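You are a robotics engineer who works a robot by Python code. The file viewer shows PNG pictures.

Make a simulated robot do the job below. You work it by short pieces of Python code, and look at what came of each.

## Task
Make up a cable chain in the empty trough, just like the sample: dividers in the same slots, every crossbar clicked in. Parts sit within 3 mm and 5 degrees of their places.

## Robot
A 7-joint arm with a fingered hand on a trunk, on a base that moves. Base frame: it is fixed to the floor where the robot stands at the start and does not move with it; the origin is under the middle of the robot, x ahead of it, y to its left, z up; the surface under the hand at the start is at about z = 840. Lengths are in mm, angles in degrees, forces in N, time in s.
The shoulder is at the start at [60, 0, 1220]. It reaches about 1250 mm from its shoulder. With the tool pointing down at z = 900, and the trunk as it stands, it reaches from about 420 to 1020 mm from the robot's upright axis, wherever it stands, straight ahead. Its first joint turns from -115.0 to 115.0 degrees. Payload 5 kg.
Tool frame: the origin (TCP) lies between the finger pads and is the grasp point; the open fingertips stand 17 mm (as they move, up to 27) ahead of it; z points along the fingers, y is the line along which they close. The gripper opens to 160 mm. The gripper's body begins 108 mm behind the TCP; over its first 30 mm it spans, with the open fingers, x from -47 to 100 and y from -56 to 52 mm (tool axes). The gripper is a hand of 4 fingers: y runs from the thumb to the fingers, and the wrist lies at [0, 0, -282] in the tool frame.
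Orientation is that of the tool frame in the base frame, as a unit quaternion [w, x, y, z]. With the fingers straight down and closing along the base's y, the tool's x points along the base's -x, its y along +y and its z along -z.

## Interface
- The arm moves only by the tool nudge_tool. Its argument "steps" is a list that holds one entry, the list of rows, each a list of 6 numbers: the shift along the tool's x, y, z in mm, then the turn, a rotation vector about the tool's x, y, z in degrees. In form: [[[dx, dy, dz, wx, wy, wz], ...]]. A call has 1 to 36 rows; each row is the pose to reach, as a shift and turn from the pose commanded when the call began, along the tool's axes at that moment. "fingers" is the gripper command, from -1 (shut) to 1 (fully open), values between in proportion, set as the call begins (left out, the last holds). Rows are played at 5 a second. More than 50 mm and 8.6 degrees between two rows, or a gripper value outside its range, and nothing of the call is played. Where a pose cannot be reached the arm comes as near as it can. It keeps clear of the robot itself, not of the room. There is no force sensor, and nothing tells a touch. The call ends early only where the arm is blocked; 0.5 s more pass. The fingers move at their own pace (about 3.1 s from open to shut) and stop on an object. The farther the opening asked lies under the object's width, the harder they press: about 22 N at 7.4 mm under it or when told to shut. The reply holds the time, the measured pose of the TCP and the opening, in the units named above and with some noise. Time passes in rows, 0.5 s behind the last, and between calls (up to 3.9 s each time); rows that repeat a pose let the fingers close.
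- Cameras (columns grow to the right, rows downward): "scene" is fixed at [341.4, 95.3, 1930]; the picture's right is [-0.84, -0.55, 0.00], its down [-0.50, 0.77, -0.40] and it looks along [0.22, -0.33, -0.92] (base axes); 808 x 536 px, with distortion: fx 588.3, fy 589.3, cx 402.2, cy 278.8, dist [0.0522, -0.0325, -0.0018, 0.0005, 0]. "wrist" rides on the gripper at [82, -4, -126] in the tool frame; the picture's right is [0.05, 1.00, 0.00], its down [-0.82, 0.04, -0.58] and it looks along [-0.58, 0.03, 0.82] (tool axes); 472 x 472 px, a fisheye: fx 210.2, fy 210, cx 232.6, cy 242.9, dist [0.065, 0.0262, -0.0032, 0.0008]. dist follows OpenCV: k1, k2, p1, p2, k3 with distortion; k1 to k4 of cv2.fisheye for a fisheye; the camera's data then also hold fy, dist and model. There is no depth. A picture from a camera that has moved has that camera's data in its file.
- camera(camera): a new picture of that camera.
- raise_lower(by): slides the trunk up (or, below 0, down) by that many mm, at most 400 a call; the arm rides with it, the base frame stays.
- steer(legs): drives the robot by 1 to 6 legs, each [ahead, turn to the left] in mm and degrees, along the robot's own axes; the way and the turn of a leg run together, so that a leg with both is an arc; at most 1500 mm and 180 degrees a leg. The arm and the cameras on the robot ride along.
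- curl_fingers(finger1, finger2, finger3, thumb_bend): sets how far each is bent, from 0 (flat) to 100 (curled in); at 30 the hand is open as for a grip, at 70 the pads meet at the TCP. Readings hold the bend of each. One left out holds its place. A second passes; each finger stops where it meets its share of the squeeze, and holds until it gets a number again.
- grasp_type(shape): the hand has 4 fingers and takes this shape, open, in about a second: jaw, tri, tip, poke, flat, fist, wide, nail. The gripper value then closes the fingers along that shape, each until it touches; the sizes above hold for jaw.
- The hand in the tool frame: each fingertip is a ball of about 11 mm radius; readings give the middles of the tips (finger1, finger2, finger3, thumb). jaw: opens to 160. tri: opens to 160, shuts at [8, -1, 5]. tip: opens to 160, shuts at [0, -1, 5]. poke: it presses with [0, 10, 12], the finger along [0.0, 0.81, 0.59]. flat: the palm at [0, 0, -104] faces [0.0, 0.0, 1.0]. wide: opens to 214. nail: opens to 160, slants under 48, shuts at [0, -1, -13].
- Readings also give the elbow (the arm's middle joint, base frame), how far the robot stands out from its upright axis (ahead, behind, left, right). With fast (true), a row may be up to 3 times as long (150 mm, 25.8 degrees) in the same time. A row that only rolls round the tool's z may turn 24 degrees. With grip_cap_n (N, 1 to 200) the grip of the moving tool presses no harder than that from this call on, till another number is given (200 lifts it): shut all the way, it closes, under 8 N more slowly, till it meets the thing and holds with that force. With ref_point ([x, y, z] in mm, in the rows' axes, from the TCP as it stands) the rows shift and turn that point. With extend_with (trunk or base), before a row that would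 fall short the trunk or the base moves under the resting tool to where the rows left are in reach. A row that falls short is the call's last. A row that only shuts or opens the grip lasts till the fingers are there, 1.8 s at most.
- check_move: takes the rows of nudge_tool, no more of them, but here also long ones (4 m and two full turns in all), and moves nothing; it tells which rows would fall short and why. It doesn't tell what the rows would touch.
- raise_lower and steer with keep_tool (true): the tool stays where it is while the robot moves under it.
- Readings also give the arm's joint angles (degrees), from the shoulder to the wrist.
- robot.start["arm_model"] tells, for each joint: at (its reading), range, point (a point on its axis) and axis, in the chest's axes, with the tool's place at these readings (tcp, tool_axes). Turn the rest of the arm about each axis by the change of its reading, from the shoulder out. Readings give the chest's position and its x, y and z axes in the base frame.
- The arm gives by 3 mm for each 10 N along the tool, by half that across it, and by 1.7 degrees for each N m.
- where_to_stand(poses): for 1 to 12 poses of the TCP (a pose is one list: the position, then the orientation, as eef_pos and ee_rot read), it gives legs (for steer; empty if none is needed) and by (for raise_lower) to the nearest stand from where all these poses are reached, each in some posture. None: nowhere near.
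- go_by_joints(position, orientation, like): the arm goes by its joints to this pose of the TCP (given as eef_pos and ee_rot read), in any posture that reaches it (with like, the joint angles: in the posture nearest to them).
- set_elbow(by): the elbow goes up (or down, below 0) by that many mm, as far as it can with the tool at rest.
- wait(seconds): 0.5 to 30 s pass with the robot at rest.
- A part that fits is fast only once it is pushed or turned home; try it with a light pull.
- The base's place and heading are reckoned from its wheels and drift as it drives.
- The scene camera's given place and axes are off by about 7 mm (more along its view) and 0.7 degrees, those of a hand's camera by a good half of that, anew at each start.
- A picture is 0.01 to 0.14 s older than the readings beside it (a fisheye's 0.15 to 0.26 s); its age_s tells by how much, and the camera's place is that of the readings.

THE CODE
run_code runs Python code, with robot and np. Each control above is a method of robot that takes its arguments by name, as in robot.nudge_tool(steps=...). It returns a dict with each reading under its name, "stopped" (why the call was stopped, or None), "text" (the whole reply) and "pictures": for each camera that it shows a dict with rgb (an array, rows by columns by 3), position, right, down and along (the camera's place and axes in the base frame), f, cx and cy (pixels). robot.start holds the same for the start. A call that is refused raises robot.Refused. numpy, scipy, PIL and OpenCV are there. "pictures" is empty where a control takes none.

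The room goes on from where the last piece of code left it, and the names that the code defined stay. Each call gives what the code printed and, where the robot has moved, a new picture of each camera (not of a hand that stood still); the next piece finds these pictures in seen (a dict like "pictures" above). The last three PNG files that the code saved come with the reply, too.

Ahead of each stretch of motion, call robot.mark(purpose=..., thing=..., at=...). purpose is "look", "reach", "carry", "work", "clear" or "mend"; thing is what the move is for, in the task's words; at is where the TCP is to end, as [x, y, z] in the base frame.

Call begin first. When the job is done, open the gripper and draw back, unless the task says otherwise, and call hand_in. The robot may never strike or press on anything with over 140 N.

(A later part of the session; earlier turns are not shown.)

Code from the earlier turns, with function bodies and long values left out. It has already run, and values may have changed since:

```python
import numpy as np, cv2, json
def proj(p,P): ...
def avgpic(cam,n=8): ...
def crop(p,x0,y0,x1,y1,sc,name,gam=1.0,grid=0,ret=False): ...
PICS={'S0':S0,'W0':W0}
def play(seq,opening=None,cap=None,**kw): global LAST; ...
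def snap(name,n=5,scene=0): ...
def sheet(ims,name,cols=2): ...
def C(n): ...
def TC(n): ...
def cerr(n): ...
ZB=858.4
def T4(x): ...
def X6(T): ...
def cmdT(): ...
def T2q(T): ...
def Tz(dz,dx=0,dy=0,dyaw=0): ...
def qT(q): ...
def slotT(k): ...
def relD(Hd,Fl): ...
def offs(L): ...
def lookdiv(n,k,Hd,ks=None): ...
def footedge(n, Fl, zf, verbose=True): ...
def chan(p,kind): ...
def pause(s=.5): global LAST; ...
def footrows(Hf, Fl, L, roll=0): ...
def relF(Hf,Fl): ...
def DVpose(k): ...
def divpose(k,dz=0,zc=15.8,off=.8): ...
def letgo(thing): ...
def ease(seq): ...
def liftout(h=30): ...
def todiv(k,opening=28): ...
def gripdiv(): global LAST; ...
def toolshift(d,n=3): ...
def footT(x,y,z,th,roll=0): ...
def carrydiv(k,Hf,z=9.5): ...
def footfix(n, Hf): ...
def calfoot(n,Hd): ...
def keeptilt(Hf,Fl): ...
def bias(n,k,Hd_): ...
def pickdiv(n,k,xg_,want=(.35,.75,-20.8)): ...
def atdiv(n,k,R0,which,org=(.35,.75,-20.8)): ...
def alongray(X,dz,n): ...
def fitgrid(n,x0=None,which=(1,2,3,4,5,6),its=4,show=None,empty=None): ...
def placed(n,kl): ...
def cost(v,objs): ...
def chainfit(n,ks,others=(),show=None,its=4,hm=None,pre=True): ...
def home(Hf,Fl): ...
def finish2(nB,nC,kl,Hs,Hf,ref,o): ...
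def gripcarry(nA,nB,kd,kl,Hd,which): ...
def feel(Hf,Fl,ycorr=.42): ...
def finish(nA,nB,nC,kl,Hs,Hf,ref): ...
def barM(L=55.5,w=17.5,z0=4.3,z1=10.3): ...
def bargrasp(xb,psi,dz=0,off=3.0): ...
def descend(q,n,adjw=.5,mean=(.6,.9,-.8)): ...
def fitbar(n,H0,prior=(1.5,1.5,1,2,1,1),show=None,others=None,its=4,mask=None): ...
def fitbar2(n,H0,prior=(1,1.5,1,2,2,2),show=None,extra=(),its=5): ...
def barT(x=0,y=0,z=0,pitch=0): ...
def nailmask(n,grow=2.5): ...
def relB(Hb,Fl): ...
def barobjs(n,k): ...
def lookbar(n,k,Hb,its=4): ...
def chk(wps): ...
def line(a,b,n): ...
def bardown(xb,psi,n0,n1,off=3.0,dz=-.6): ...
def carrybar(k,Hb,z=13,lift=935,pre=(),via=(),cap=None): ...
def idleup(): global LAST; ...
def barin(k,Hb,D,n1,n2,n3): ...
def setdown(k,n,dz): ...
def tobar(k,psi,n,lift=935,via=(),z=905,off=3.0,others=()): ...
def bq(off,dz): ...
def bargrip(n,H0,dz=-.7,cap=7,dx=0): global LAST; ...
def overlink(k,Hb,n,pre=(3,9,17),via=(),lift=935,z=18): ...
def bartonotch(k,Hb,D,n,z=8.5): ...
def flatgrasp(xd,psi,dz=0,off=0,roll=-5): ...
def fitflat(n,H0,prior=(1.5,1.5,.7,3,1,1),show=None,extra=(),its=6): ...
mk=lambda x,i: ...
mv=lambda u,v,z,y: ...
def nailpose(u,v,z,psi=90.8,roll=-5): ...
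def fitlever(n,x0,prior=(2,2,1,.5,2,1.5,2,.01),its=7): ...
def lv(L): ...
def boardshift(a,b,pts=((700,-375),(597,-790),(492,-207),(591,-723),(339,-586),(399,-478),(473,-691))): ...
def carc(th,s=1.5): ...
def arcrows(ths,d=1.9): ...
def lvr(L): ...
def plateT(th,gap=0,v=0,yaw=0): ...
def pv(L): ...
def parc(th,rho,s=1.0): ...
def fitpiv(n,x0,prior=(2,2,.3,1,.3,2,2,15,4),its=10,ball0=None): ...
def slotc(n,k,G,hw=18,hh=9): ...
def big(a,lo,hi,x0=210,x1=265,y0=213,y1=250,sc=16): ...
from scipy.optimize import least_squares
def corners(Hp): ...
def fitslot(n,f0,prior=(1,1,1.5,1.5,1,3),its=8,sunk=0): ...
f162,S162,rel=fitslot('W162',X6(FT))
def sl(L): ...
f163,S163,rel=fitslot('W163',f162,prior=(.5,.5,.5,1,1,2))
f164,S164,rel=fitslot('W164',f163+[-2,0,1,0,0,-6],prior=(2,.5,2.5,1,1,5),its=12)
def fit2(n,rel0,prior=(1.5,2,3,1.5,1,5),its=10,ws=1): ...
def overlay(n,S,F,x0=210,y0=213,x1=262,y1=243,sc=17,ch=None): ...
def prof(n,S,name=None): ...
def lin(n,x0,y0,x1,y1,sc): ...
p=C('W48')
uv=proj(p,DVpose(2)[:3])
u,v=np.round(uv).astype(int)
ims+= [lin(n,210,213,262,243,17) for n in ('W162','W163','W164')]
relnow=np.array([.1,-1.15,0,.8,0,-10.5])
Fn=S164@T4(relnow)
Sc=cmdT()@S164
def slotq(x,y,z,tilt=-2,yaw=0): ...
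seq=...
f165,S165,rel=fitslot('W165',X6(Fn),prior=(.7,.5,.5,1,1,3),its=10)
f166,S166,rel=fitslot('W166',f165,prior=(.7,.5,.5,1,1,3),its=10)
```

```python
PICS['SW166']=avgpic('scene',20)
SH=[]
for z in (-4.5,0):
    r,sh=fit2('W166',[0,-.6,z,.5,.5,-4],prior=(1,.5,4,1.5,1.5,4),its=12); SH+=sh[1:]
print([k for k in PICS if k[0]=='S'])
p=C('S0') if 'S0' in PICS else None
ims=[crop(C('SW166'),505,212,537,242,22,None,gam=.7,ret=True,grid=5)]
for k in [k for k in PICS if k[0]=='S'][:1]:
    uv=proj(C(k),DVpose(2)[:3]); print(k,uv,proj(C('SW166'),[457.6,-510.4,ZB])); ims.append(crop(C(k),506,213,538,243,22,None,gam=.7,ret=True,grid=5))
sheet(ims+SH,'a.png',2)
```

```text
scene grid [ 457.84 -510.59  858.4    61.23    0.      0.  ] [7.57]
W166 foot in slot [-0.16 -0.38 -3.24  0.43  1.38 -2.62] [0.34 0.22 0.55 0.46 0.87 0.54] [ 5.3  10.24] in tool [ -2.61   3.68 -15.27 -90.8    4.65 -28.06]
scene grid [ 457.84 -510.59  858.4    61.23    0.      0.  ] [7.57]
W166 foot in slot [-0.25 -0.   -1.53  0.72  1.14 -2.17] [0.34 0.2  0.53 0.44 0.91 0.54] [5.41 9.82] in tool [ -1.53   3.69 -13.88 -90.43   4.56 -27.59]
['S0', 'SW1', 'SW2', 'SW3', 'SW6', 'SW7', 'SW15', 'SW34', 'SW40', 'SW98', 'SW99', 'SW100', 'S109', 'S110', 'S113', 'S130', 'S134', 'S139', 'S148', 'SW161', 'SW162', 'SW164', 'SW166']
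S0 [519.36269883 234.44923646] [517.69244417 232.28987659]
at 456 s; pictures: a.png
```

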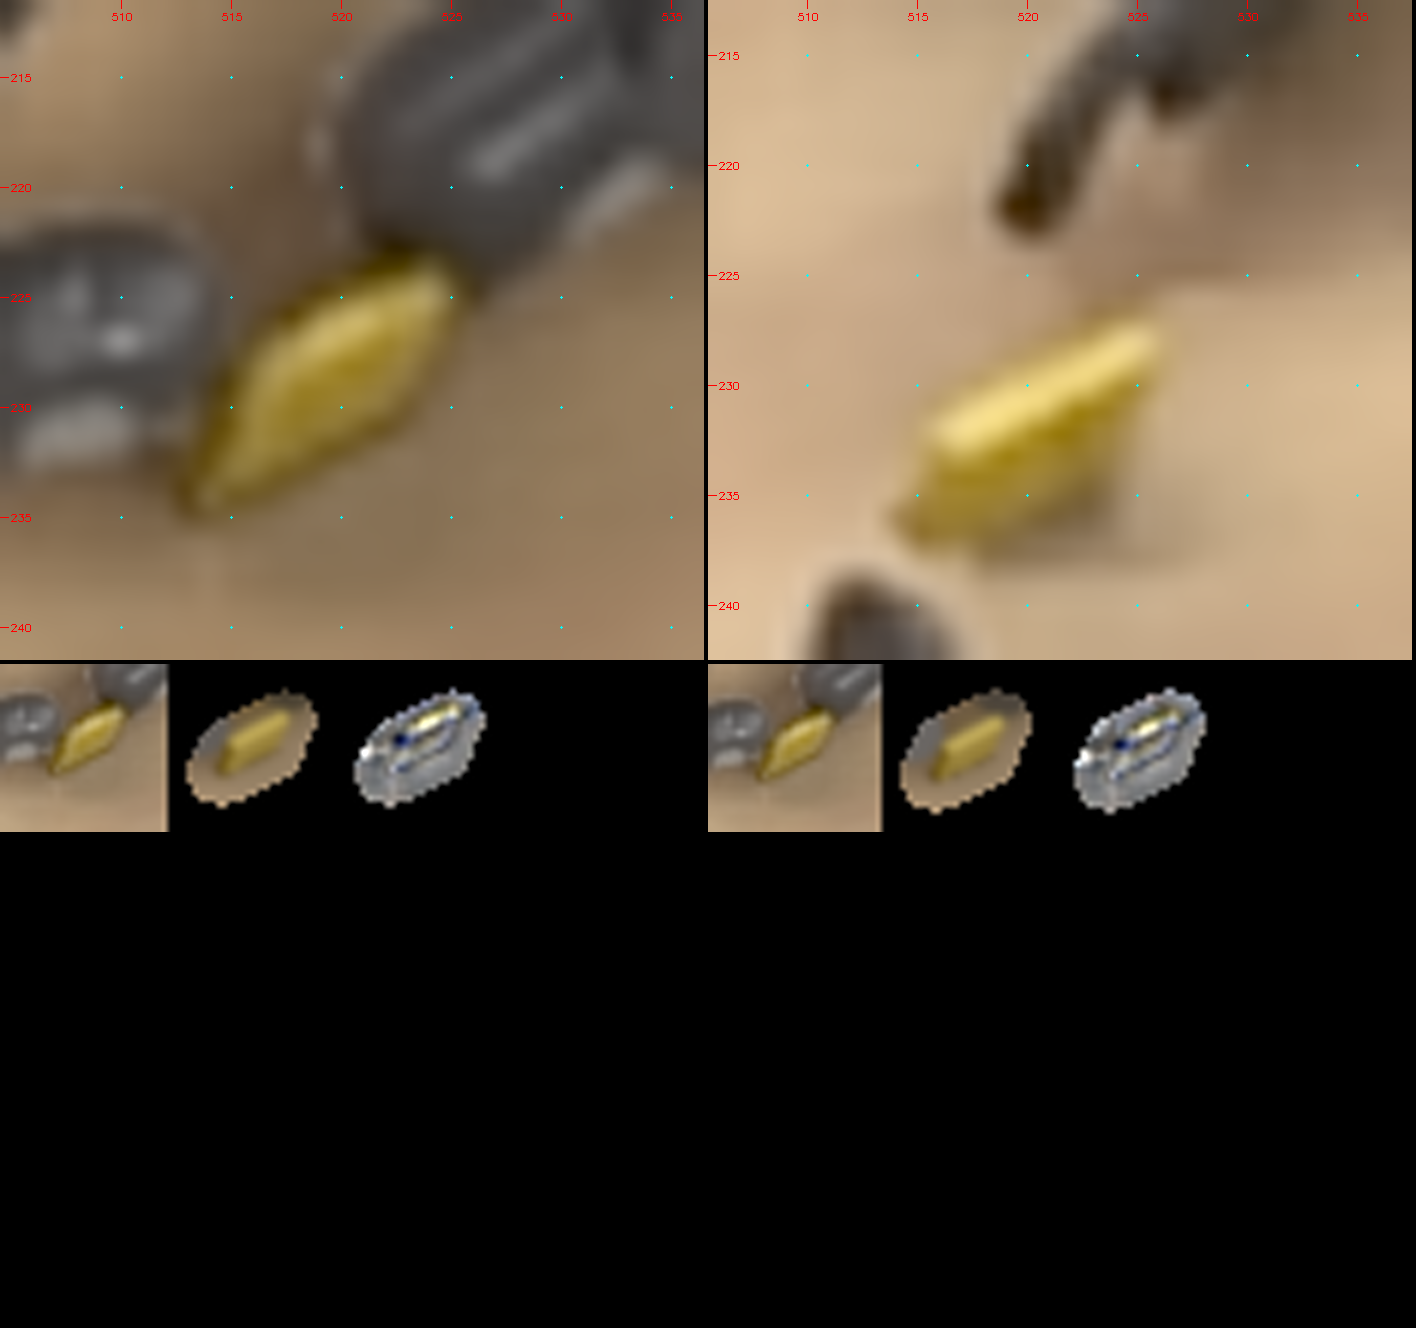

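```python
play(sl([(0,0,3),(-.6,.6,6),(-.8,.75,6),(-.8,.75,3.5),(-.8,.75,1.4),(-.8,.75,1.3),(-.8,.75,1.3)]))
snap('W167',16); cerr('W167')
def linprof(n):
    im=(np.clip(PICS[n]['rgb'],0,255)/255)**2.2; Y=im@[.299,.587,.114]*1000
    print(n,'rows 221..236, cols 223-233',np.round(Y[221:237,223:234].mean(1)).astype(int)); print('      cols 235-245        ',np.round(Y[221:237,235:246].mean(1)).astype(int))
    print(np.round(Y[223:234,215:225]).astype(int)); print(np.round(Y[223:234,244:255]).astype(int))
linprof('W167')
sheet([lin(n,210,213,262,243,17) for n in ('W166','W167')]+[crop(C(n),210,213,262,243,17,None,gam=.7,ret=True,grid=5) for n in ('W166','W167')],'b.png',2)
```

```text
t 457.5 pos [461.9, -512.3, 870.1] cmd [ 461.6 -513.5  871.2] psi 152.1 err [ 0.3  1.2 -1.1] roterr [-0.12  0.05 -0.09] open 135.7 stopped None
   tips [[30.0, 126.1, -16.4], [0.0, 15.6, -12.0], [-30.5, 125.1, -16.3], [0.3, -21.4, -13.4]] J [53.9, 57.4, 6.9, 83.4, -12.4, 65.1, -102.5] chestz 1219.6
W167 est-cmd [ 0.57  1.68 -0.91] cam [ 0.8  2.1 -0.7] read [ 0.3  1.2 -1.1] rot(world) [ 0.13 -0.01 -0.  ]
W167 rows 221..236, cols 223-233 [128 116 113 115 111 109 148 214 275 325 345 306 152  51  28  32]
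      cols 235-245         [119 107 104 105 100 101 146 220 287 334 329 293 176  70  29  26]
[[125 122 119 117 117 115 112 111 113 115]
 [119 117 112 108 109 110 112 113 114 115]
 [110 107 102  96  95 103 112 114 115 113]
 [ 97  98  93  87  89 104 121 125 125 119]
 [ 80  83  77  72  84 119 155 155 155 148]
 [ 53  57  57  60  86 147 204 206 202 201]
 [ 35  31  36  47  88 169 245 262 263 263]
 [ 40  27  19  29  76 167 257 301 317 322]
 [ 43  40  22  19  61 155 255 313 334 340]
 [ 34  39  30  21  47 129 222 263 284 292]
 [ 26  30  30  24  37  83 123 116 118 124]]
[[103 107 109 113 116 120 123 126 131 135 140]
 [101 103 106 110 114 118 119 122 128 131 136]
 [ 92  93  96 101 105 110 111 115 120 124 125]
 [ 96  96  99 103 107 108 106 108 113 116 117]
 [145 144 148 152 153 149 133 120 115 110 108]
 [220 222 224 229 232 231 215 193 163 129 108]
 [296 297 301 308 318 326 330 309 244 160 116]
 [346 342 344 353 359 363 365 339 255 161 116]
 [312 301 293 293 293 289 285 262 202 134 100]
 [270 257 249 249 245 240 236 213 161  98  56]
 [177 171 171 179 178 174 171 161 128  77  42]]
at 458 s; pictures: scene, wrist, b.png
```

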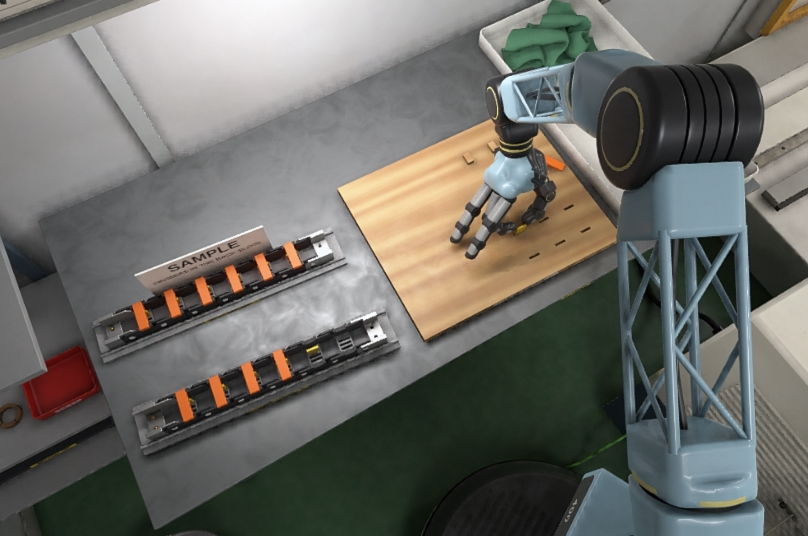

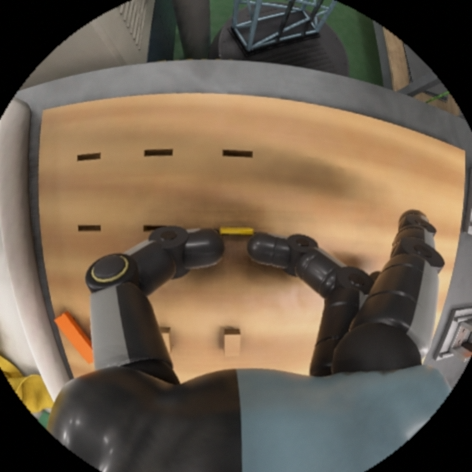

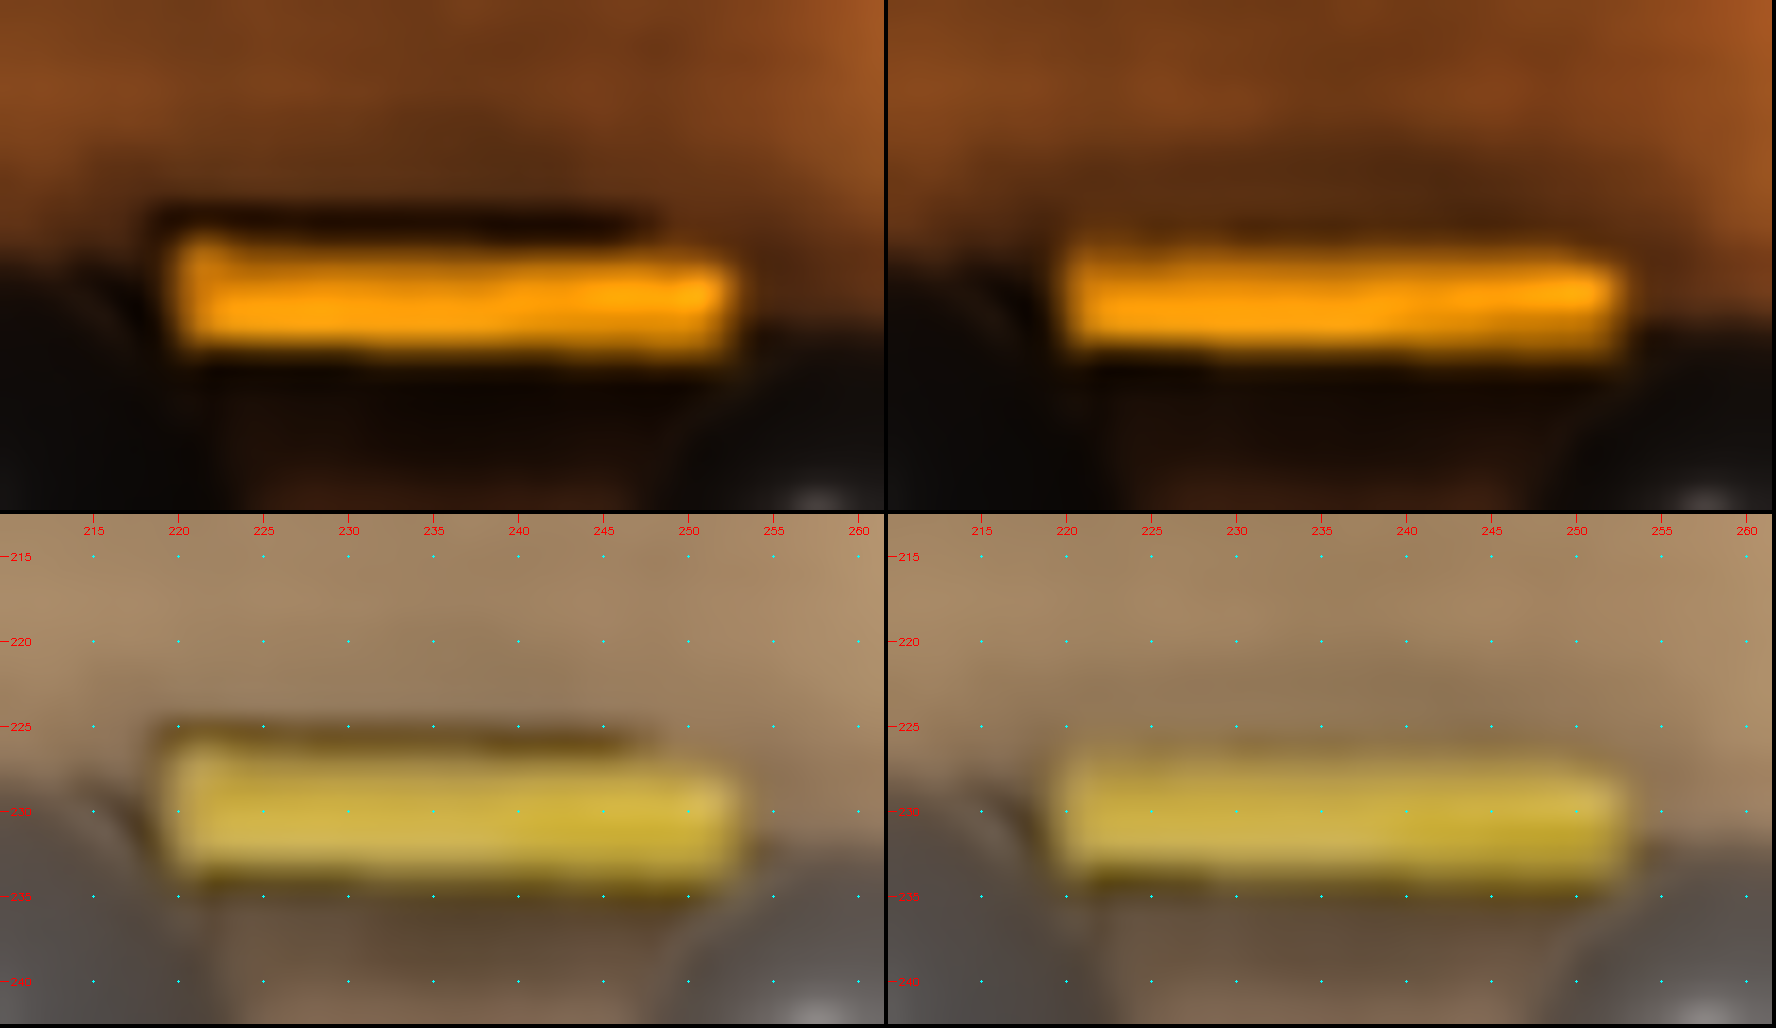

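```python
def regboard(nA,nB,S,box=(-75,25,8,75)):
    # board frame S (tool frame) known in picture nA -> in picture nB, by direct image alignment
    xs=np.arange(box[0],box[1],.6); ys=np.arange(box[2],box[3],.6); X,Y=np.meshgrid(xs,ys); P=np.stack([X,Y,0*X,1+0*X],-1).reshape(-1,4)
    xs=np.arange(-140,-45,.6); ys=np.arange(1,10,.6); X,Y=np.meshgrid(xs,ys); P=np.r_[P,np.stack([X,Y,0*X,1+0*X],-1).reshape(-1,4)]
    xs=np.arange(-140,-108,.6); ys=np.r_[np.arange(-8,1,.6),np.arange(52,68,.6)]; X,Y=np.meshgrid(xs,ys); P=np.r_[P,np.stack([X,Y,0*X,1+0*X],-1).reshape(-1,4)]
    from scipy.ndimage import map_coordinates, gaussian_filter
    def prep(n):
        g=PICS[n]['rgb']@[.299,.587,.114]; g=np.log(g+10); return gaussian_filter(g,.7)-gaussian_filter(g,4)
    a,b=prep(nA),prep(nB); pa,pb=TC(nA),TC(nB); m=nailmask(nA,4)
    uv=proj(pa,(S@P.T).T[:,:3]); ok=~m[np.clip(uv[:,1].round().astype(int),0,471),np.clip(uv[:,0].round().astype(int),0,471)]; P=P[ok]; uv=uv[ok]
    ra=map_coordinates(a,uv[:,::-1].T,order=3)
    def res(x):
        uv=proj(pb,(S@Tz(x[2],x[0],x[1],x[3])@P.T).T[:,:3]); return map_coordinates(b,uv[:,::-1].T,order=1)-ra
    r=least_squares(res,np.zeros(4),diff_step=None,x_scale=1,jac='3-point',loss='soft_l1',f_scale=.05)
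    print(nA,'->',nB,'hand moved by',(-r.x).round(2),'rms',np.sqrt(np.mean(r.fun**2)).round(4)); return S@Tz(r.x[2],r.x[0],r.x[1],r.x[3])
regboard('W162','W163',S162); regboard('W163','W164',S163); regboard('W165','W166',S165); S167=regboard('W166','W167',S166)
for n,S in (('W165',S165),('W166',S166),('W167',S167)):
    print(n,proj(TC(n),(S@np.array([[-11.7,2.7,0,1],[11.7,2.7,0,1.]]).T).T[:,:3]).round(2).tolist())
linprof('W166')
```

```text
W162 -> W163 hand moved by [-0.65  1.14 -2.79  0.  ] rms 0.0219
W163 -> W164 hand moved by [ 0.46 -0.09 -4.04 -0.  ] rms 0.0151
W165 -> W166 hand moved by [ 0.22  0.16 -2.49  0.02] rms 0.0215
W166 -> W167 hand moved by [-1.15  1.18  0.84 -0.02] rms 0.0178
W165 [[218.92, 224.18], [248.44, 224.99]]
W166 [[218.4, 224.8], [248.35, 225.58]]
W167 [[219.84, 226.26], [249.59, 227.01]]
W166 rows 221..236, cols 223-233 [136 130 128 108  50  55 130 219 288 344 365 321 153  46  26  29]
      cols 235-245         [125 120 119 105  55  40 106 219 303 351 349 310 181  69  26  21]
[[128 122 121 118 120 125 126 126 130 132]
 [120 117 113 107  99  97 102 102 104 107]
 [112 109 101  81  54  45  49  50  46  45]
 [103 103  93  69  49  59  88  92  74  63]
 [ 84  89  85  67  71 123 191 197 168 143]
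 [ 54  61  65  60  86 167 253 262 239 218]
 [ 35  32  37  45  86 174 257 280 278 276]
 [ 43  28  19  29  80 171 254 304 333 339]
 [ 46  42  20  18  62 155 253 317 353 362]
 [ 36  42  32  19  44 126 222 271 300 310]
 [ 29  33  34  25  35  80 122 121 127 137]]
[[125 129 130 131 132 134 135 137 138 138 141]
 [110 115 117 119 124 129 131 132 132 132 133]
 [ 60  66  71  84  95 117 124 125 125 123 123]
 [ 37  40  53  73  91 116 123 120 118 116 113]
 [102 104 117 135 142 154 149 138 124 112 103]
 [229 231 237 241 233 224 222 214 177 130 102]
 [324 331 336 337 326 317 336 332 264 166 112]
 [367 380 384 381 380 381 398 377 277 164 111]
 [336 337 337 337 335 339 341 305 222 136  93]
 [295 294 289 290 296 297 292 255 182 102  55]
 [194 192 190 195 211 215 207 188 140  82  46]]
at 458 s; pictures: none, as the robot has not moved
```

```python
play(sl([(.15,-.15,-.4),(.15,-.15,-1.2),(.1,-.1,-2.2),(.1,-.1,-3.4),(.1,-.1,-3.4),(.1,-.1,-3.4)]))
snap('W168',16,scene=12); cerr('W168')
S168=regboard('W167','W168',S167)
linprof('W168')
sheet([lin(n,210,213,262,243,17) for n in ('W167','W168')]+[crop(C(n),505,212,537,242,20,None,gam=.7,ret=True,grid=5) for n in ('SW166','SW168')],'b.png',2)
```

```text
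t 458.8 pos [461.6, -512.4, 868.3] cmd [ 461.7 -513.5  867.8] psi 152.1 err [-0.1  1.1  0.5] roterr [-0.12  0.05 -0.09] open 135.7 stopped None
   tips [[30.0, 126.1, -16.4], [0.0, 15.6, -12.0], [-30.5, 125.1, -16.3], [0.3, -21.4, -13.4]] J [53.9, 57.7, 6.9, 83.4, -12.4, 64.9, -102.5] chestz 1219.6
W168 est-cmd [-0.38  1.81  0.18] cam [-0.6  2.5 -0.2] read [-0.1  1.1  0.5] rot(world) [ 0.1   0.01 -0.  ]
W167 -> W168 hand moved by [ 0.11 -0.07 -2.83 -0.03] rms 0.0172
W168 rows 221..236, cols 223-233 [123 113 109 110 107 120 178 247 307 354 329 315 291 201  90  28]
      cols 235-245         [117 109 108 109 107 123 177 237 292 348 338 319 300 219  99  25]
[[125 124 122 118 118 115 109 109 112 113]
 [121 122 117 113 116 118 113 111 112 113]
 [115 114 106 101 110 116 111 105 104 107]
 [107 108  96  96 115 126 114 104 103 114]
 [ 88  93  85  94 130 160 162 159 161 172]
 [ 56  61  65  84 132 185 216 235 242 249]
 [ 34  31  39  60 110 170 219 276 303 307]
 [ 39  26  19  33  81 140 192 276 335 348]
 [ 42  40  21  19  56 113 162 235 302 328]
 [ 33  38  30  21  41  94 151 218 282 311]
 [ 25  30  30  24  35  77 142 204 251 274]]
[[115 117 119 121 122 122 124 125 125 127 128]
 [116 118 119 120 122 124 123 124 125 125 126]
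 [110 111 113 115 117 118 118 119 121 118 117]
 [116 117 118 119 117 109 106 110 113 112 109]
 [167 167 169 165 143 112 103 107 109 103  98]
 [228 229 231 225 201 169 163 165 147 117  96]
 [283 281 284 285 280 278 287 285 252 189 123]
 [342 341 339 338 339 343 353 359 338 265 154]
 [341 338 334 331 325 326 330 333 304 222 121]
 [318 314 309 304 297 294 296 296 264 186  95]
 [295 289 285 276 264 261 259 255 230 175 100]]
at 459 s; pictures: scene, wrist, b.png
```

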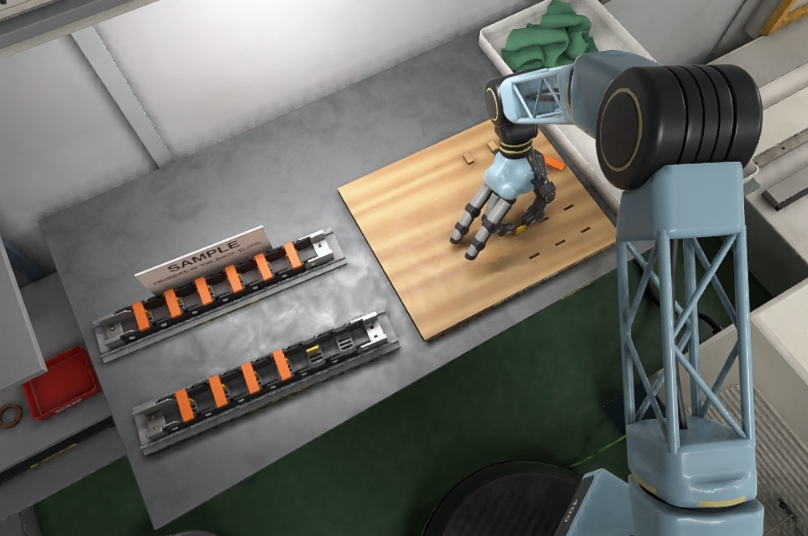

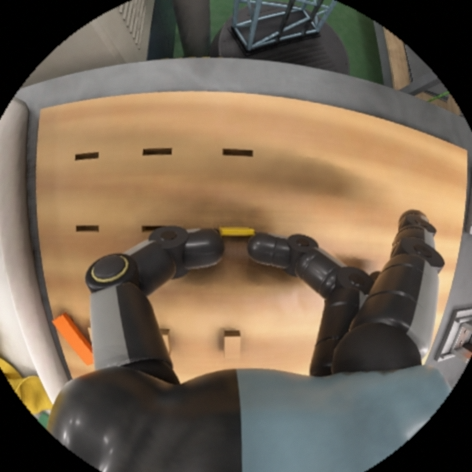

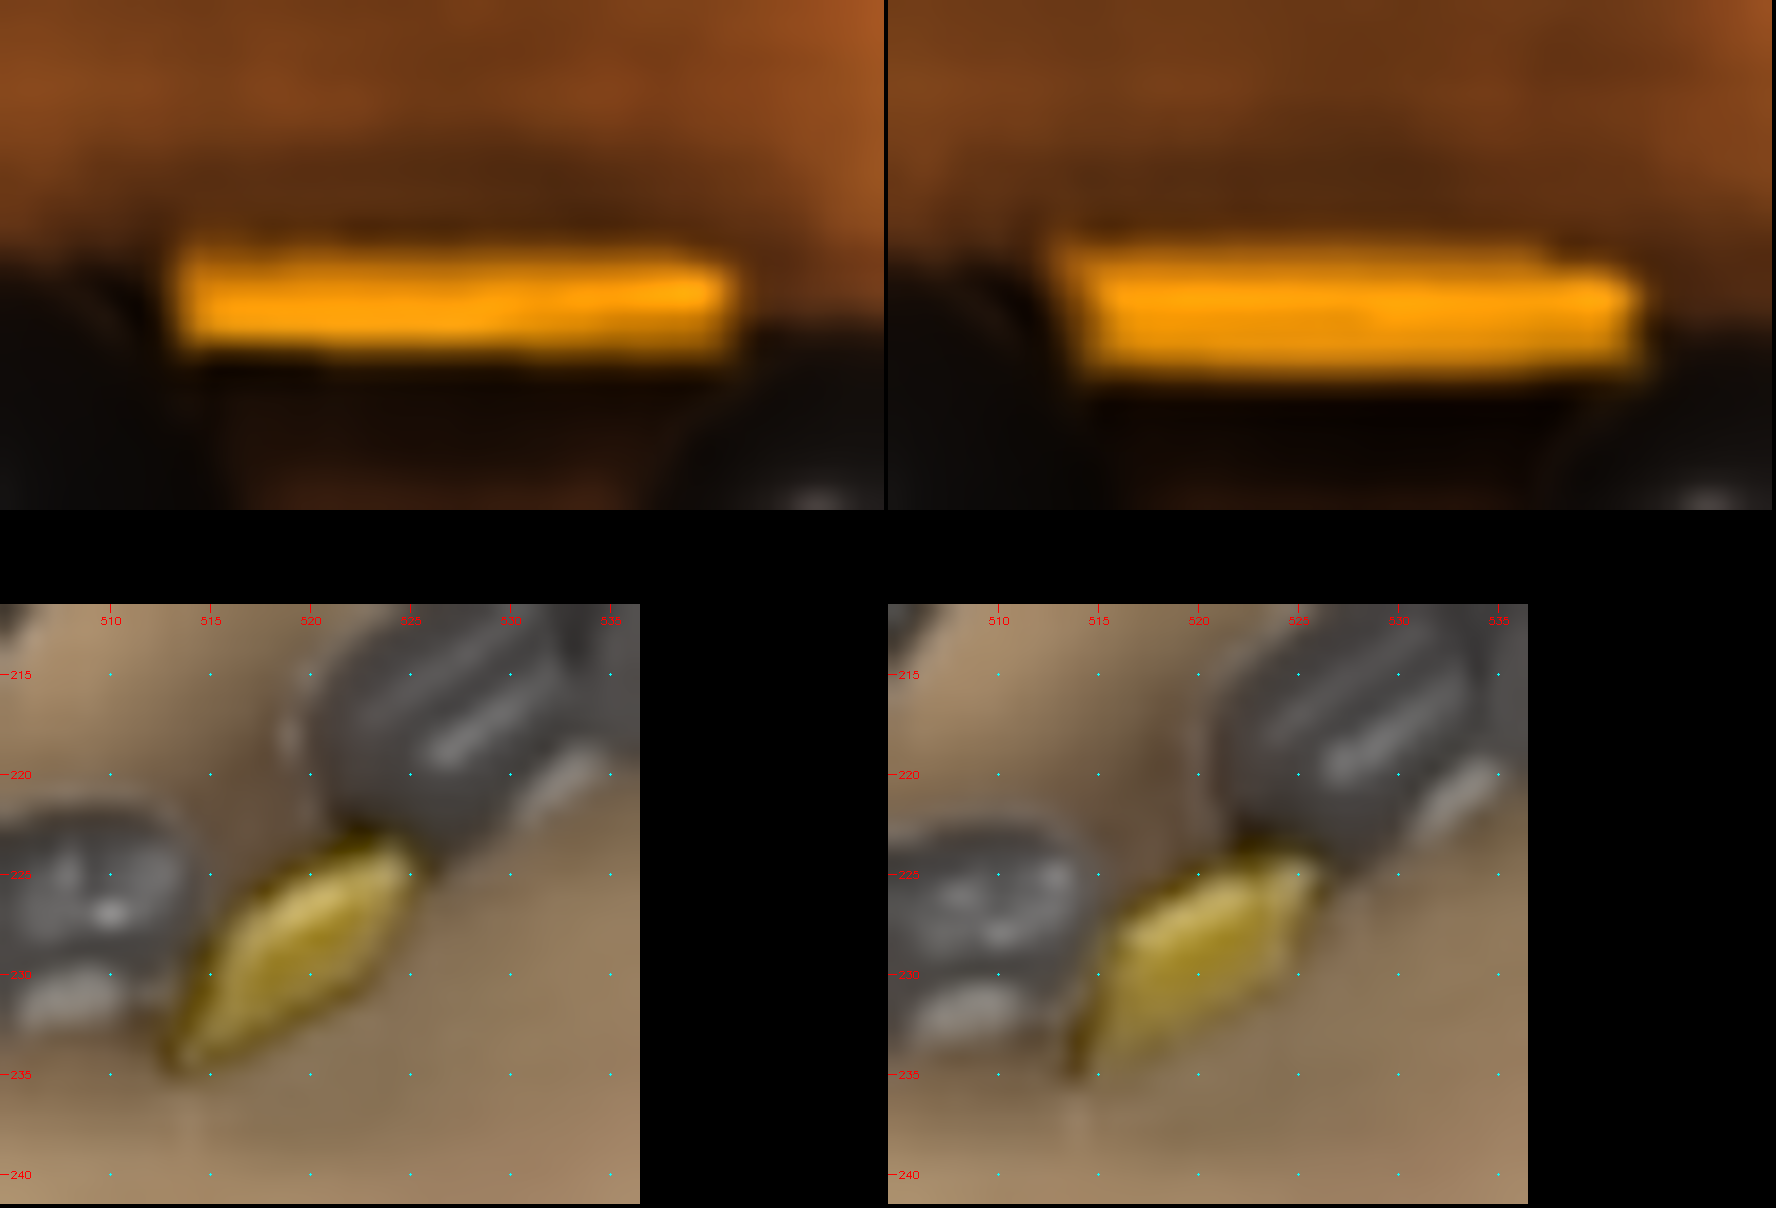

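```python
play(sl([(0,0,3),(.6,-.4,6),(.85,-.5,6),(.85,-.5,3.5),(.85,-.5,1.7),(.85,-.5,1.6),(.85,-.5,1.6)]))
snap('W169',16); cerr('W169')
S169=regboard('W168','W169',S168)
for n,S in (('W168',S168),('W169',S169)):
    print(n,proj(TC(n),(S@np.array([[-11.7,2.7,0,1],[11.7,2.7,0,1.]]).T).T[:,:3]).round(2).tolist())
linprof('W169')
sheet([lin(n,210,213,262,243,17) for n in ('W168','W169')]+[crop(C(n),210,213,262,243,17,None,gam=.7,ret=True,grid=5) for n in ('W168','W169')],'b.png',2)
```

```text
t 460.3 pos [463.6, -511.7, 868.6] cmd [ 462.6 -513.   869.4] psi 152.1 err [ 1.   1.3 -0.8] roterr [-0.12  0.05 -0.09] open 135.7 stopped None
   tips [[30.0, 126.1, -16.4], [0.0, 15.6, -12.0], [-30.5, 125.1, -16.3], [0.3, -21.4, -13.4]] J [53.8, 57.6, 6.9, 83.4, -12.3, 64.9, -102.4] chestz 1219.6
W169 est-cmd [ 1.31  1.86 -0.69] cam [ 1.6  2.4 -0.6] read [ 1.   1.3 -0.8] rot(world) [ 0.16 -0.04  0.03]
W168 -> W169 hand moved by [ 2.02 -0.42  1.02  0.03] rms 0.0162
W168 [[219.73, 226.51], [249.99, 227.26]]
W169 [[217.11, 225.78], [247.25, 226.53]]
W169 rows 221..236, cols 223-233 [125 114 111 111  97  86 152 254 329 378 336 311 278 187  85  32]
      cols 235-245         [115 106 103 106  91  69 129 237 309 354 317 301 285 205  96  31]
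[[123 123 122 120 117 114 113 112 113 115]
 [118 118 121 119 116 114 110 110 110 111]
 [111 109  98  92  92  93  91  89  89  94]
 [104  98  65  49  59  78  84  83  82  86]
 [ 88  83  46  35  69 120 147 155 156 158]
 [ 57  55  35  41  95 170 224 259 266 267]
 [ 36  28  23  40  92 164 235 309 333 341]
 [ 40  27  17  29  75 144 224 321 364 383]
 [ 43  41  22  20  56 125 204 289 333 343]
 [ 32  39  31  22  41 104 191 273 311 317]
 [ 25  30  31  25  32  78 167 248 278 279]]
[[110 112 115 117 118 115 117 121 123 124 127]
 [110 113 116 117 117 112 114 118 120 121 123]
 [ 92  99 103 108 111 106 107 112 115 113 113]
 [ 66  78  92 102 111 104 100 104 107 107 107]
 [125 136 151 156 154 132 115 110 105  98  96]
 [234 241 242 239 226 205 189 173 145 114  95]
 [305 308 306 304 302 304 308 296 252 186 125]
 [349 347 343 345 357 364 367 367 344 272 167]
 [313 308 305 313 334 342 342 343 325 258 154]
 [300 298 292 289 299 303 304 307 290 222 113]
 [292 288 279 270 260 258 256 258 249 197 104]]
at 460 s; pictures: scene, wrist, b.png
```

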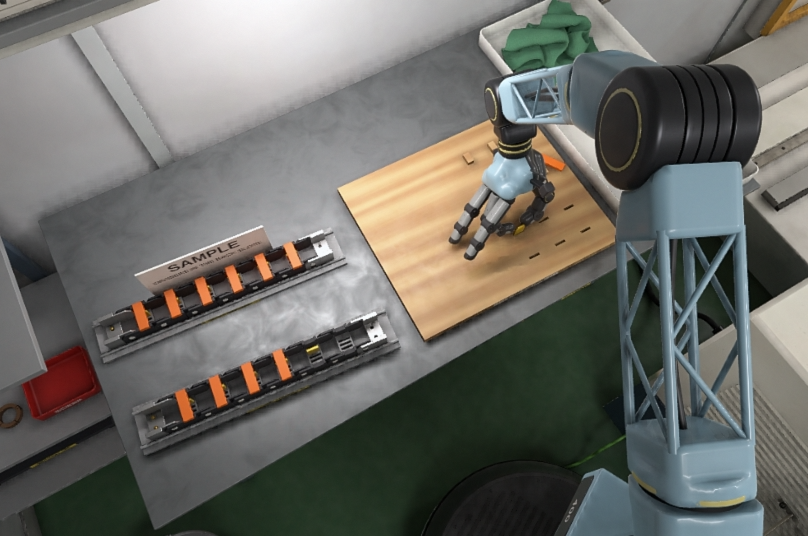

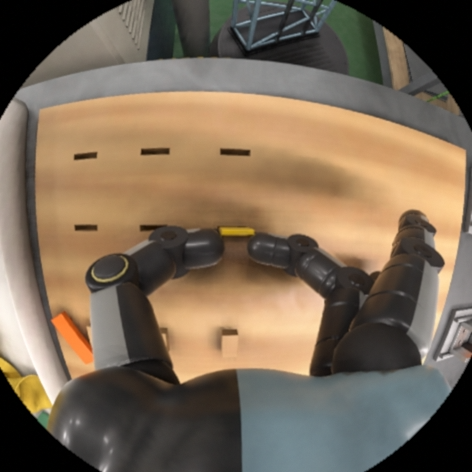

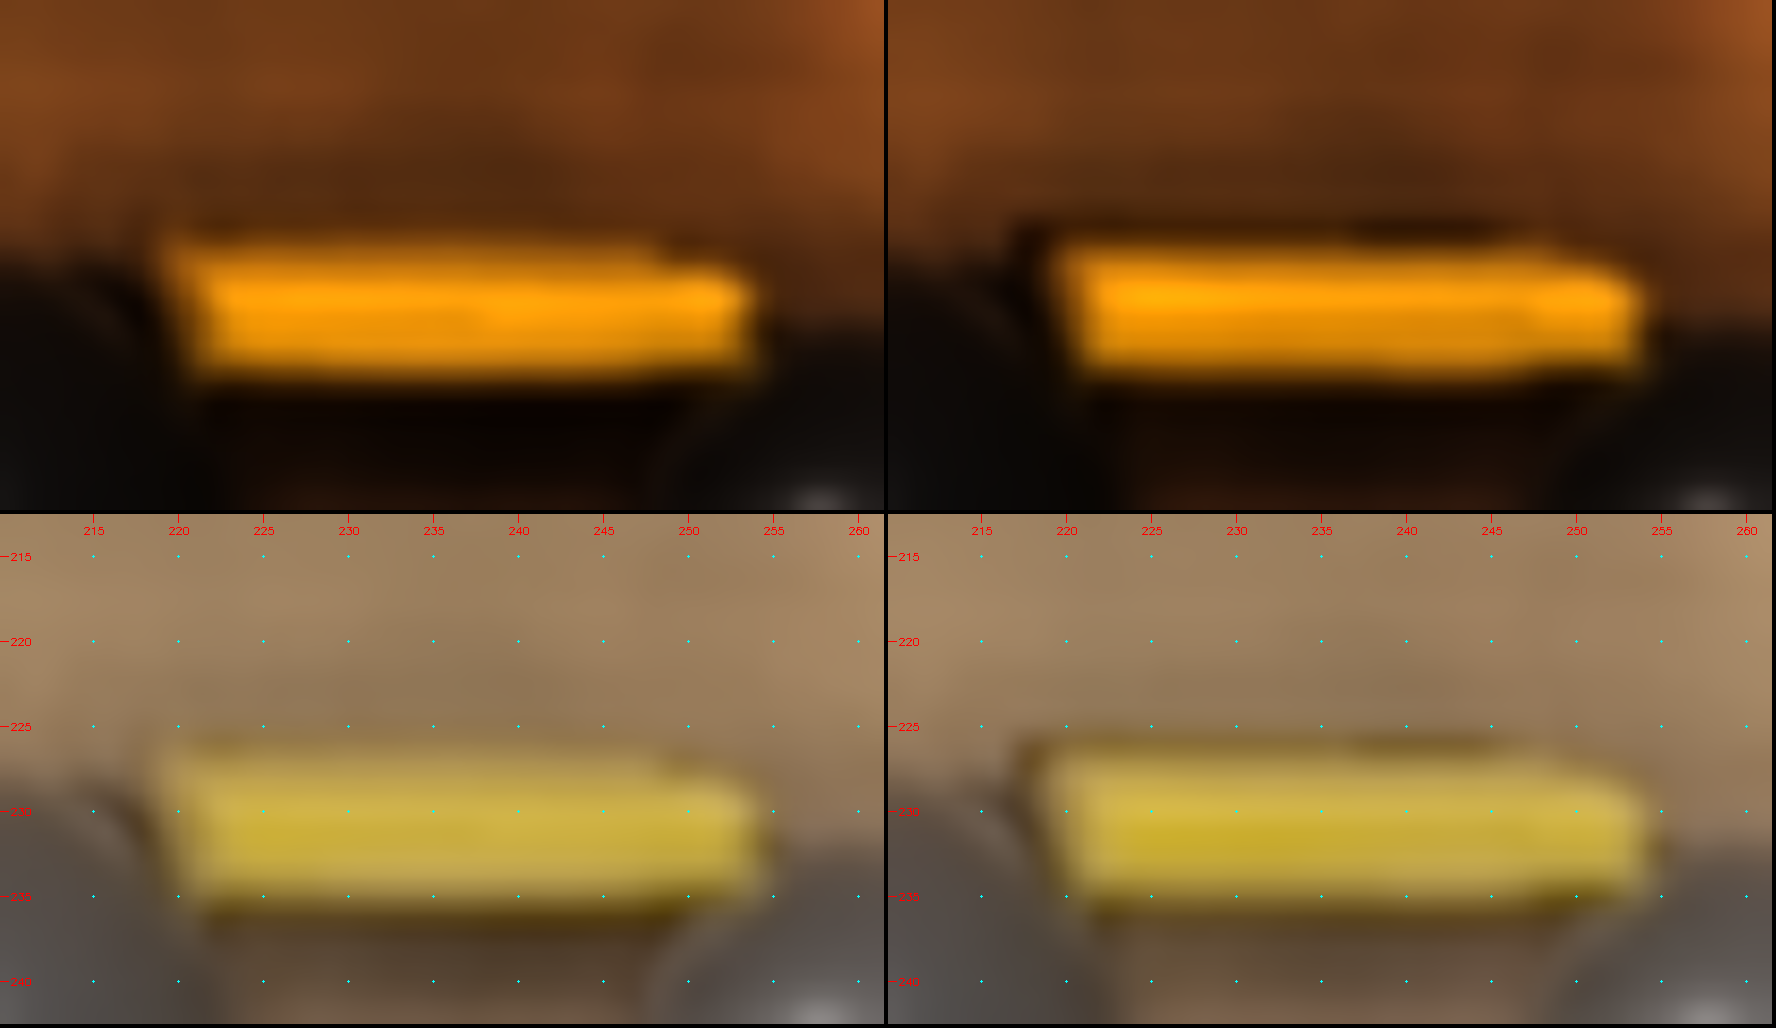

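```python
t=[.08,.2,.35,.5,.65,.8,.92,1,1]
play(sl([(-1.25*s,-.05*s,0) for s in t]))
snap('W170',16); cerr('W170')
S170=regboard('W169','W170',S169)
print(proj(TC('W170'),(S170@np.array([[-11.7,2.7,0,1],[11.7,2.7,0,1.]]).T).T[:,:3]).round(2).tolist())
linprof('W170')
sheet([lin(n,210,213,262,243,17) for n in ('W169','W170')]+[crop(C(n),210,213,262,243,17,None,gam=.7,ret=True,grid=5) for n in ('W169','W170')],'b.png',2)
```

```text
t 462.2 pos [461.5, -512.7, 867.5] cmd [ 462.  -514.1  869.4] psi 152.1 err [-0.5  1.4 -1.9] roterr [-0.12  0.05 -0.09] open 135.7 stopped None
   tips [[30.0, 126.1, -16.4], [0.0, 15.6, -12.0], [-30.5, 125.1, -16.3], [0.3, -21.4, -13.4]] J [53.9, 57.7, 6.9, 83.3, -12.4, 64.9, -102.5] chestz 1219.6
W170 est-cmd [-0.1   1.59 -2.  ] cam [ 0.3  1.8 -2.1] read [-0.5  1.4 -1.9] rot(world) [ 0.13 -0.04 -0.02]
W169 -> W170 hand moved by [-2.49  0.2  -0.99  0.01] rms 0.0123
[[220.35, 226.22], [250.59, 227.0]]
W170 rows 221..236, cols 223-233 [131 120 116 118 111 110 171 255 317 364 343 334 319 229 105  33]
      cols 235-245         [125 115 110 113 109 116 174 243 300 361 359 334 311 228 105  29]
[[132 131 128 124 122 119 115 116 120 120]
 [127 127 123 119 121 121 117 115 118 118]
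 [119 119 111 106 114 123 120 115 115 114]
 [109 112 100  99 121 142 138 129 129 128]
 [ 91  95  87  96 135 178 189 188 193 194]
 [ 58  64  66  84 134 192 227 250 264 268]
 [ 36  33  41  62 111 171 222 280 313 319]
 [ 41  28  22  35  83 142 199 289 346 360]
 [ 44  42  23  21  59 119 175 257 321 344]
 [ 34  41  32  22  43  99 168 243 308 337]
 [ 27  31  32  27  36  83 156 227 286 316]]
[[112 112 114 119 121 123 126 128 131 134 138]
 [112 111 111 114 119 123 128 131 132 135 137]
 [112 109 107 110 112 116 121 125 128 128 128]
 [125 125 123 121 116 111 111 117 120 121 119]
 [181 180 179 178 164 139 125 122 118 111 106]
 [240 241 241 243 233 208 195 184 158 125 103]
 [296 292 291 296 297 295 301 299 264 199 128]
 [352 351 350 351 350 351 360 369 358 279 155]
 [348 347 345 341 337 338 342 348 334 249 128]
 [327 325 320 318 311 310 312 316 304 230 114]
 [306 302 295 289 283 274 271 273 271 224 122]]
at 462 s; pictures: scene, wrist, b.png
```

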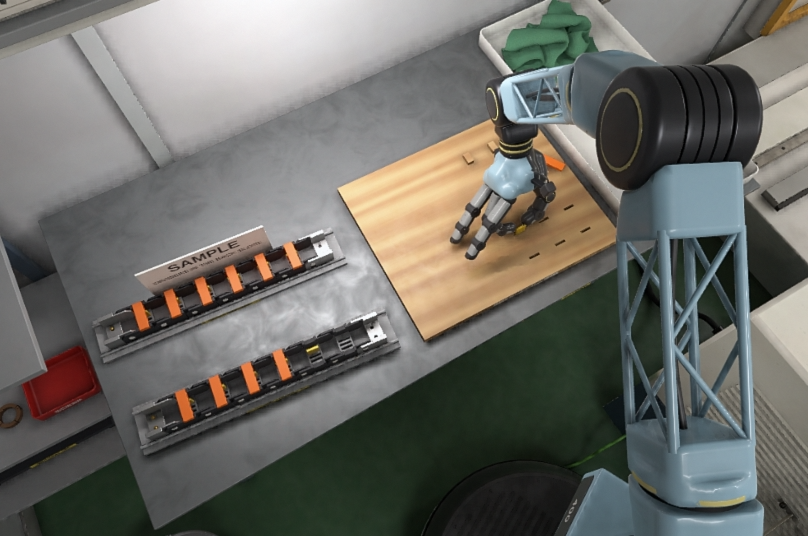

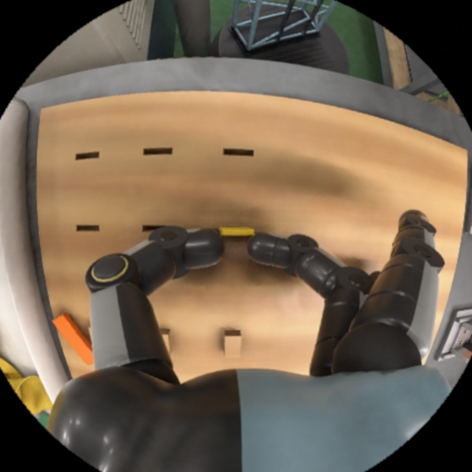

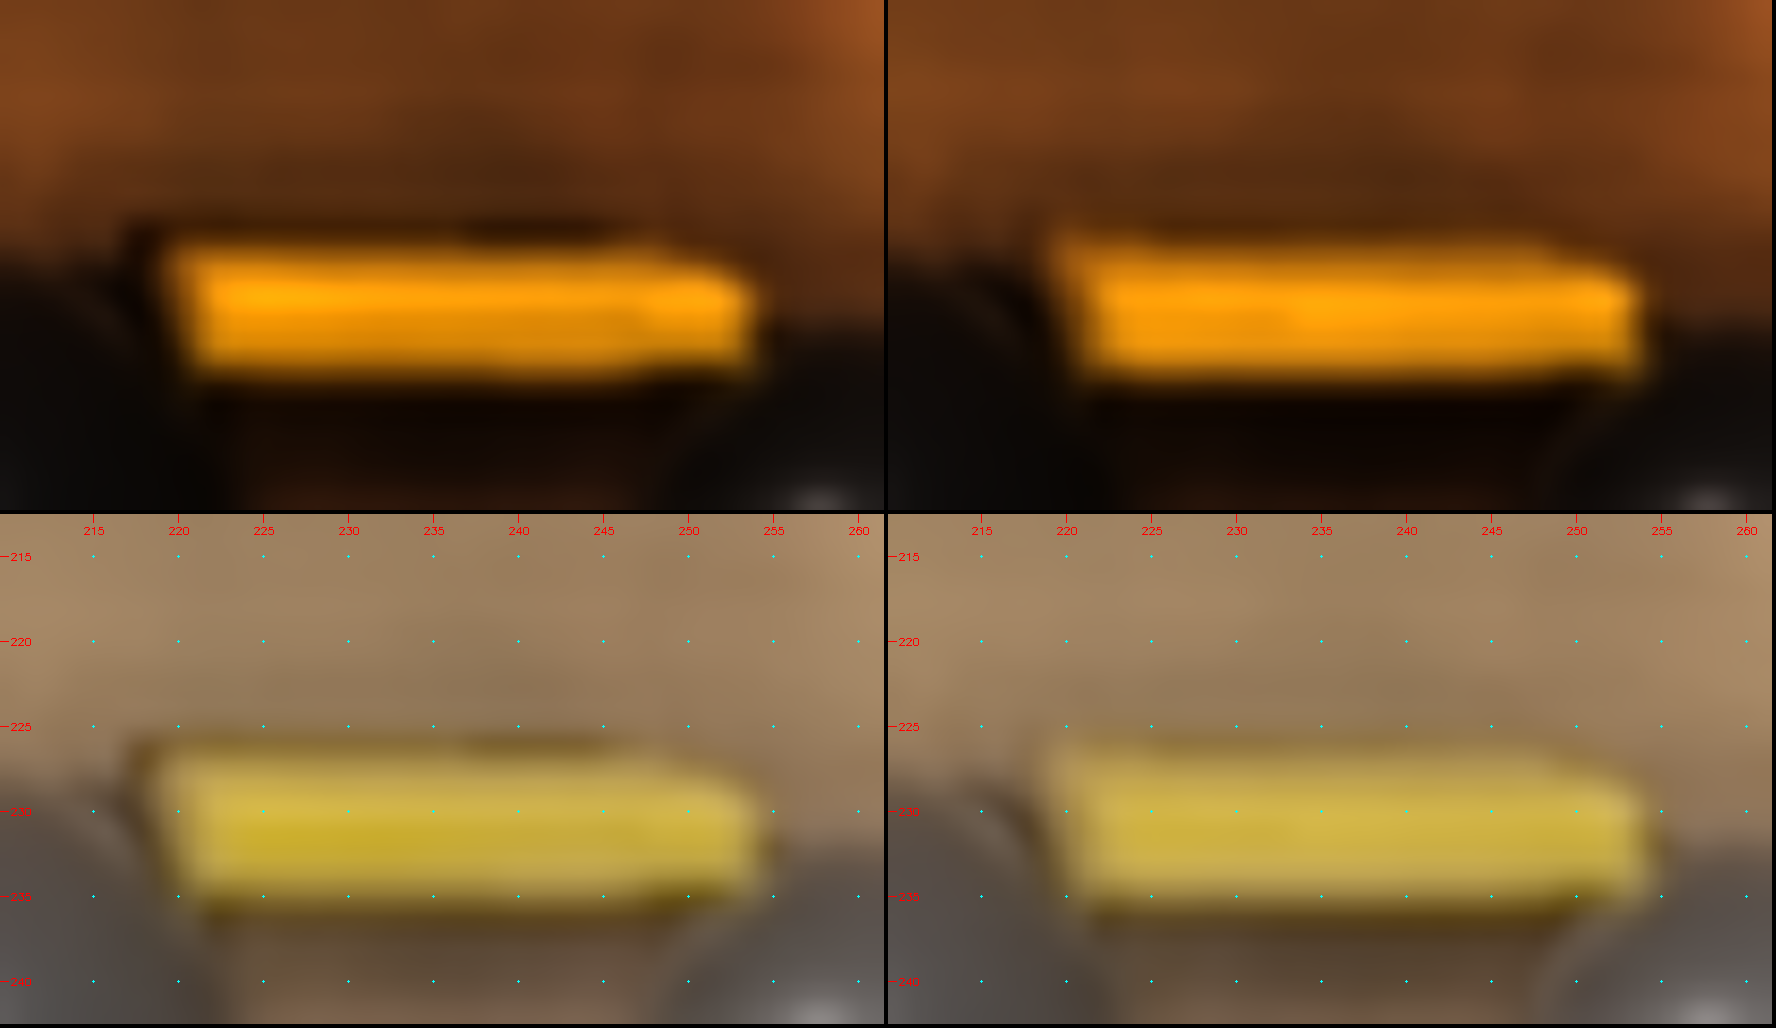

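```python
play(sl([(.08,-.05,.1),(.15,-.1,.2),(.15,-.1,.2)]))
snap('W171',16); cerr('W171')
S171=regboard('W170','W171',S170)
print(proj(TC('W171'),(S171@np.array([[-11.7,2.7,0,1],[11.7,2.7,0,1.]]).T).T[:,:3]).round(2).tolist())
linprof('W171')
sheet([lin(n,210,213,262,243,17) for n in ('W170','W171')]+[crop(C(n),210,213,262,243,17,None,gam=.7,ret=True,grid=5) for n in ('W170','W171')],'b.png',2)
```

```text
t 462.9 pos [462.3, -512.7, 869.0] cmd [ 462.2 -514.   869.6] psi 152.1 err [ 0.1  1.3 -0.6] roterr [-0.12  0.05 -0.09] open 135.7 stopped None
   tips [[30.0, 126.1, -16.4], [0.0, 15.6, -12.0], [-30.5, 125.1, -16.3], [0.3, -21.4, -13.4]] J [53.9, 57.7, 6.9, 83.2, -12.4, 65.0, -102.5] chestz 1219.6
W171 est-cmd [ 0.4   2.1  -1.45] cam [ 0.7  2.9 -2.3] read [ 0.1  1.3 -0.6] rot(world) [ 0.11 -0.02  0.05]
W170 -> W171 hand moved by [-0.08  0.01 -0.02 -0.01] rms 0.0068
[[220.45, 226.25], [250.69, 227.02]]
W171 rows 221..236, cols 223-233 [123 113 109 111 105 108 167 245 300 343 329 320 304 217 100  31]
      cols 235-245         [118 108 103 104 100 109 165 230 282 337 337 316 294 215  98  26]
[[124 123 120 116 114 112 108 109 113 113]
 [120 120 116 112 114 114 111 109 111 111]
 [112 112 104 100 107 116 114 108 109 109]
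 [104 105  95  93 113 132 131 123 123 124]
 [ 86  90  82  89 126 164 176 179 185 187]
 [ 55  59  62  79 124 175 212 238 256 258]
 [ 34  31  37  57 101 156 206 267 301 305]
 [ 38  26  20  32  74 127 181 269 329 340]
 [ 41  39  22  20  52 104 157 235 297 325]
 [ 32  38  31  21  38  88 149 218 286 319]
 [ 25  29  31  25  34  74 142 208 267 302]]
[[100 104 107 112 113 115 118 122 123 125 129]
 [ 99 101 104 108 112 116 121 123 125 125 126]
 [ 97  97 101 104 107 111 114 118 121 120 119]
 [114 113 114 116 111 107 107 110 114 113 111]
 [170 168 169 169 157 136 123 117 112 104 102]
 [230 229 228 228 218 203 190 175 150 119 100]
 [278 278 275 276 275 281 289 283 250 191 130]
 [331 330 330 328 327 331 338 348 340 273 162]
 [329 328 325 320 316 316 320 327 311 237 125]
 [308 307 305 298 294 292 292 297 284 215 106]
 [288 287 282 276 264 260 258 259 256 209 114]]
at 463 s; pictures: scene, wrist, b.png
```

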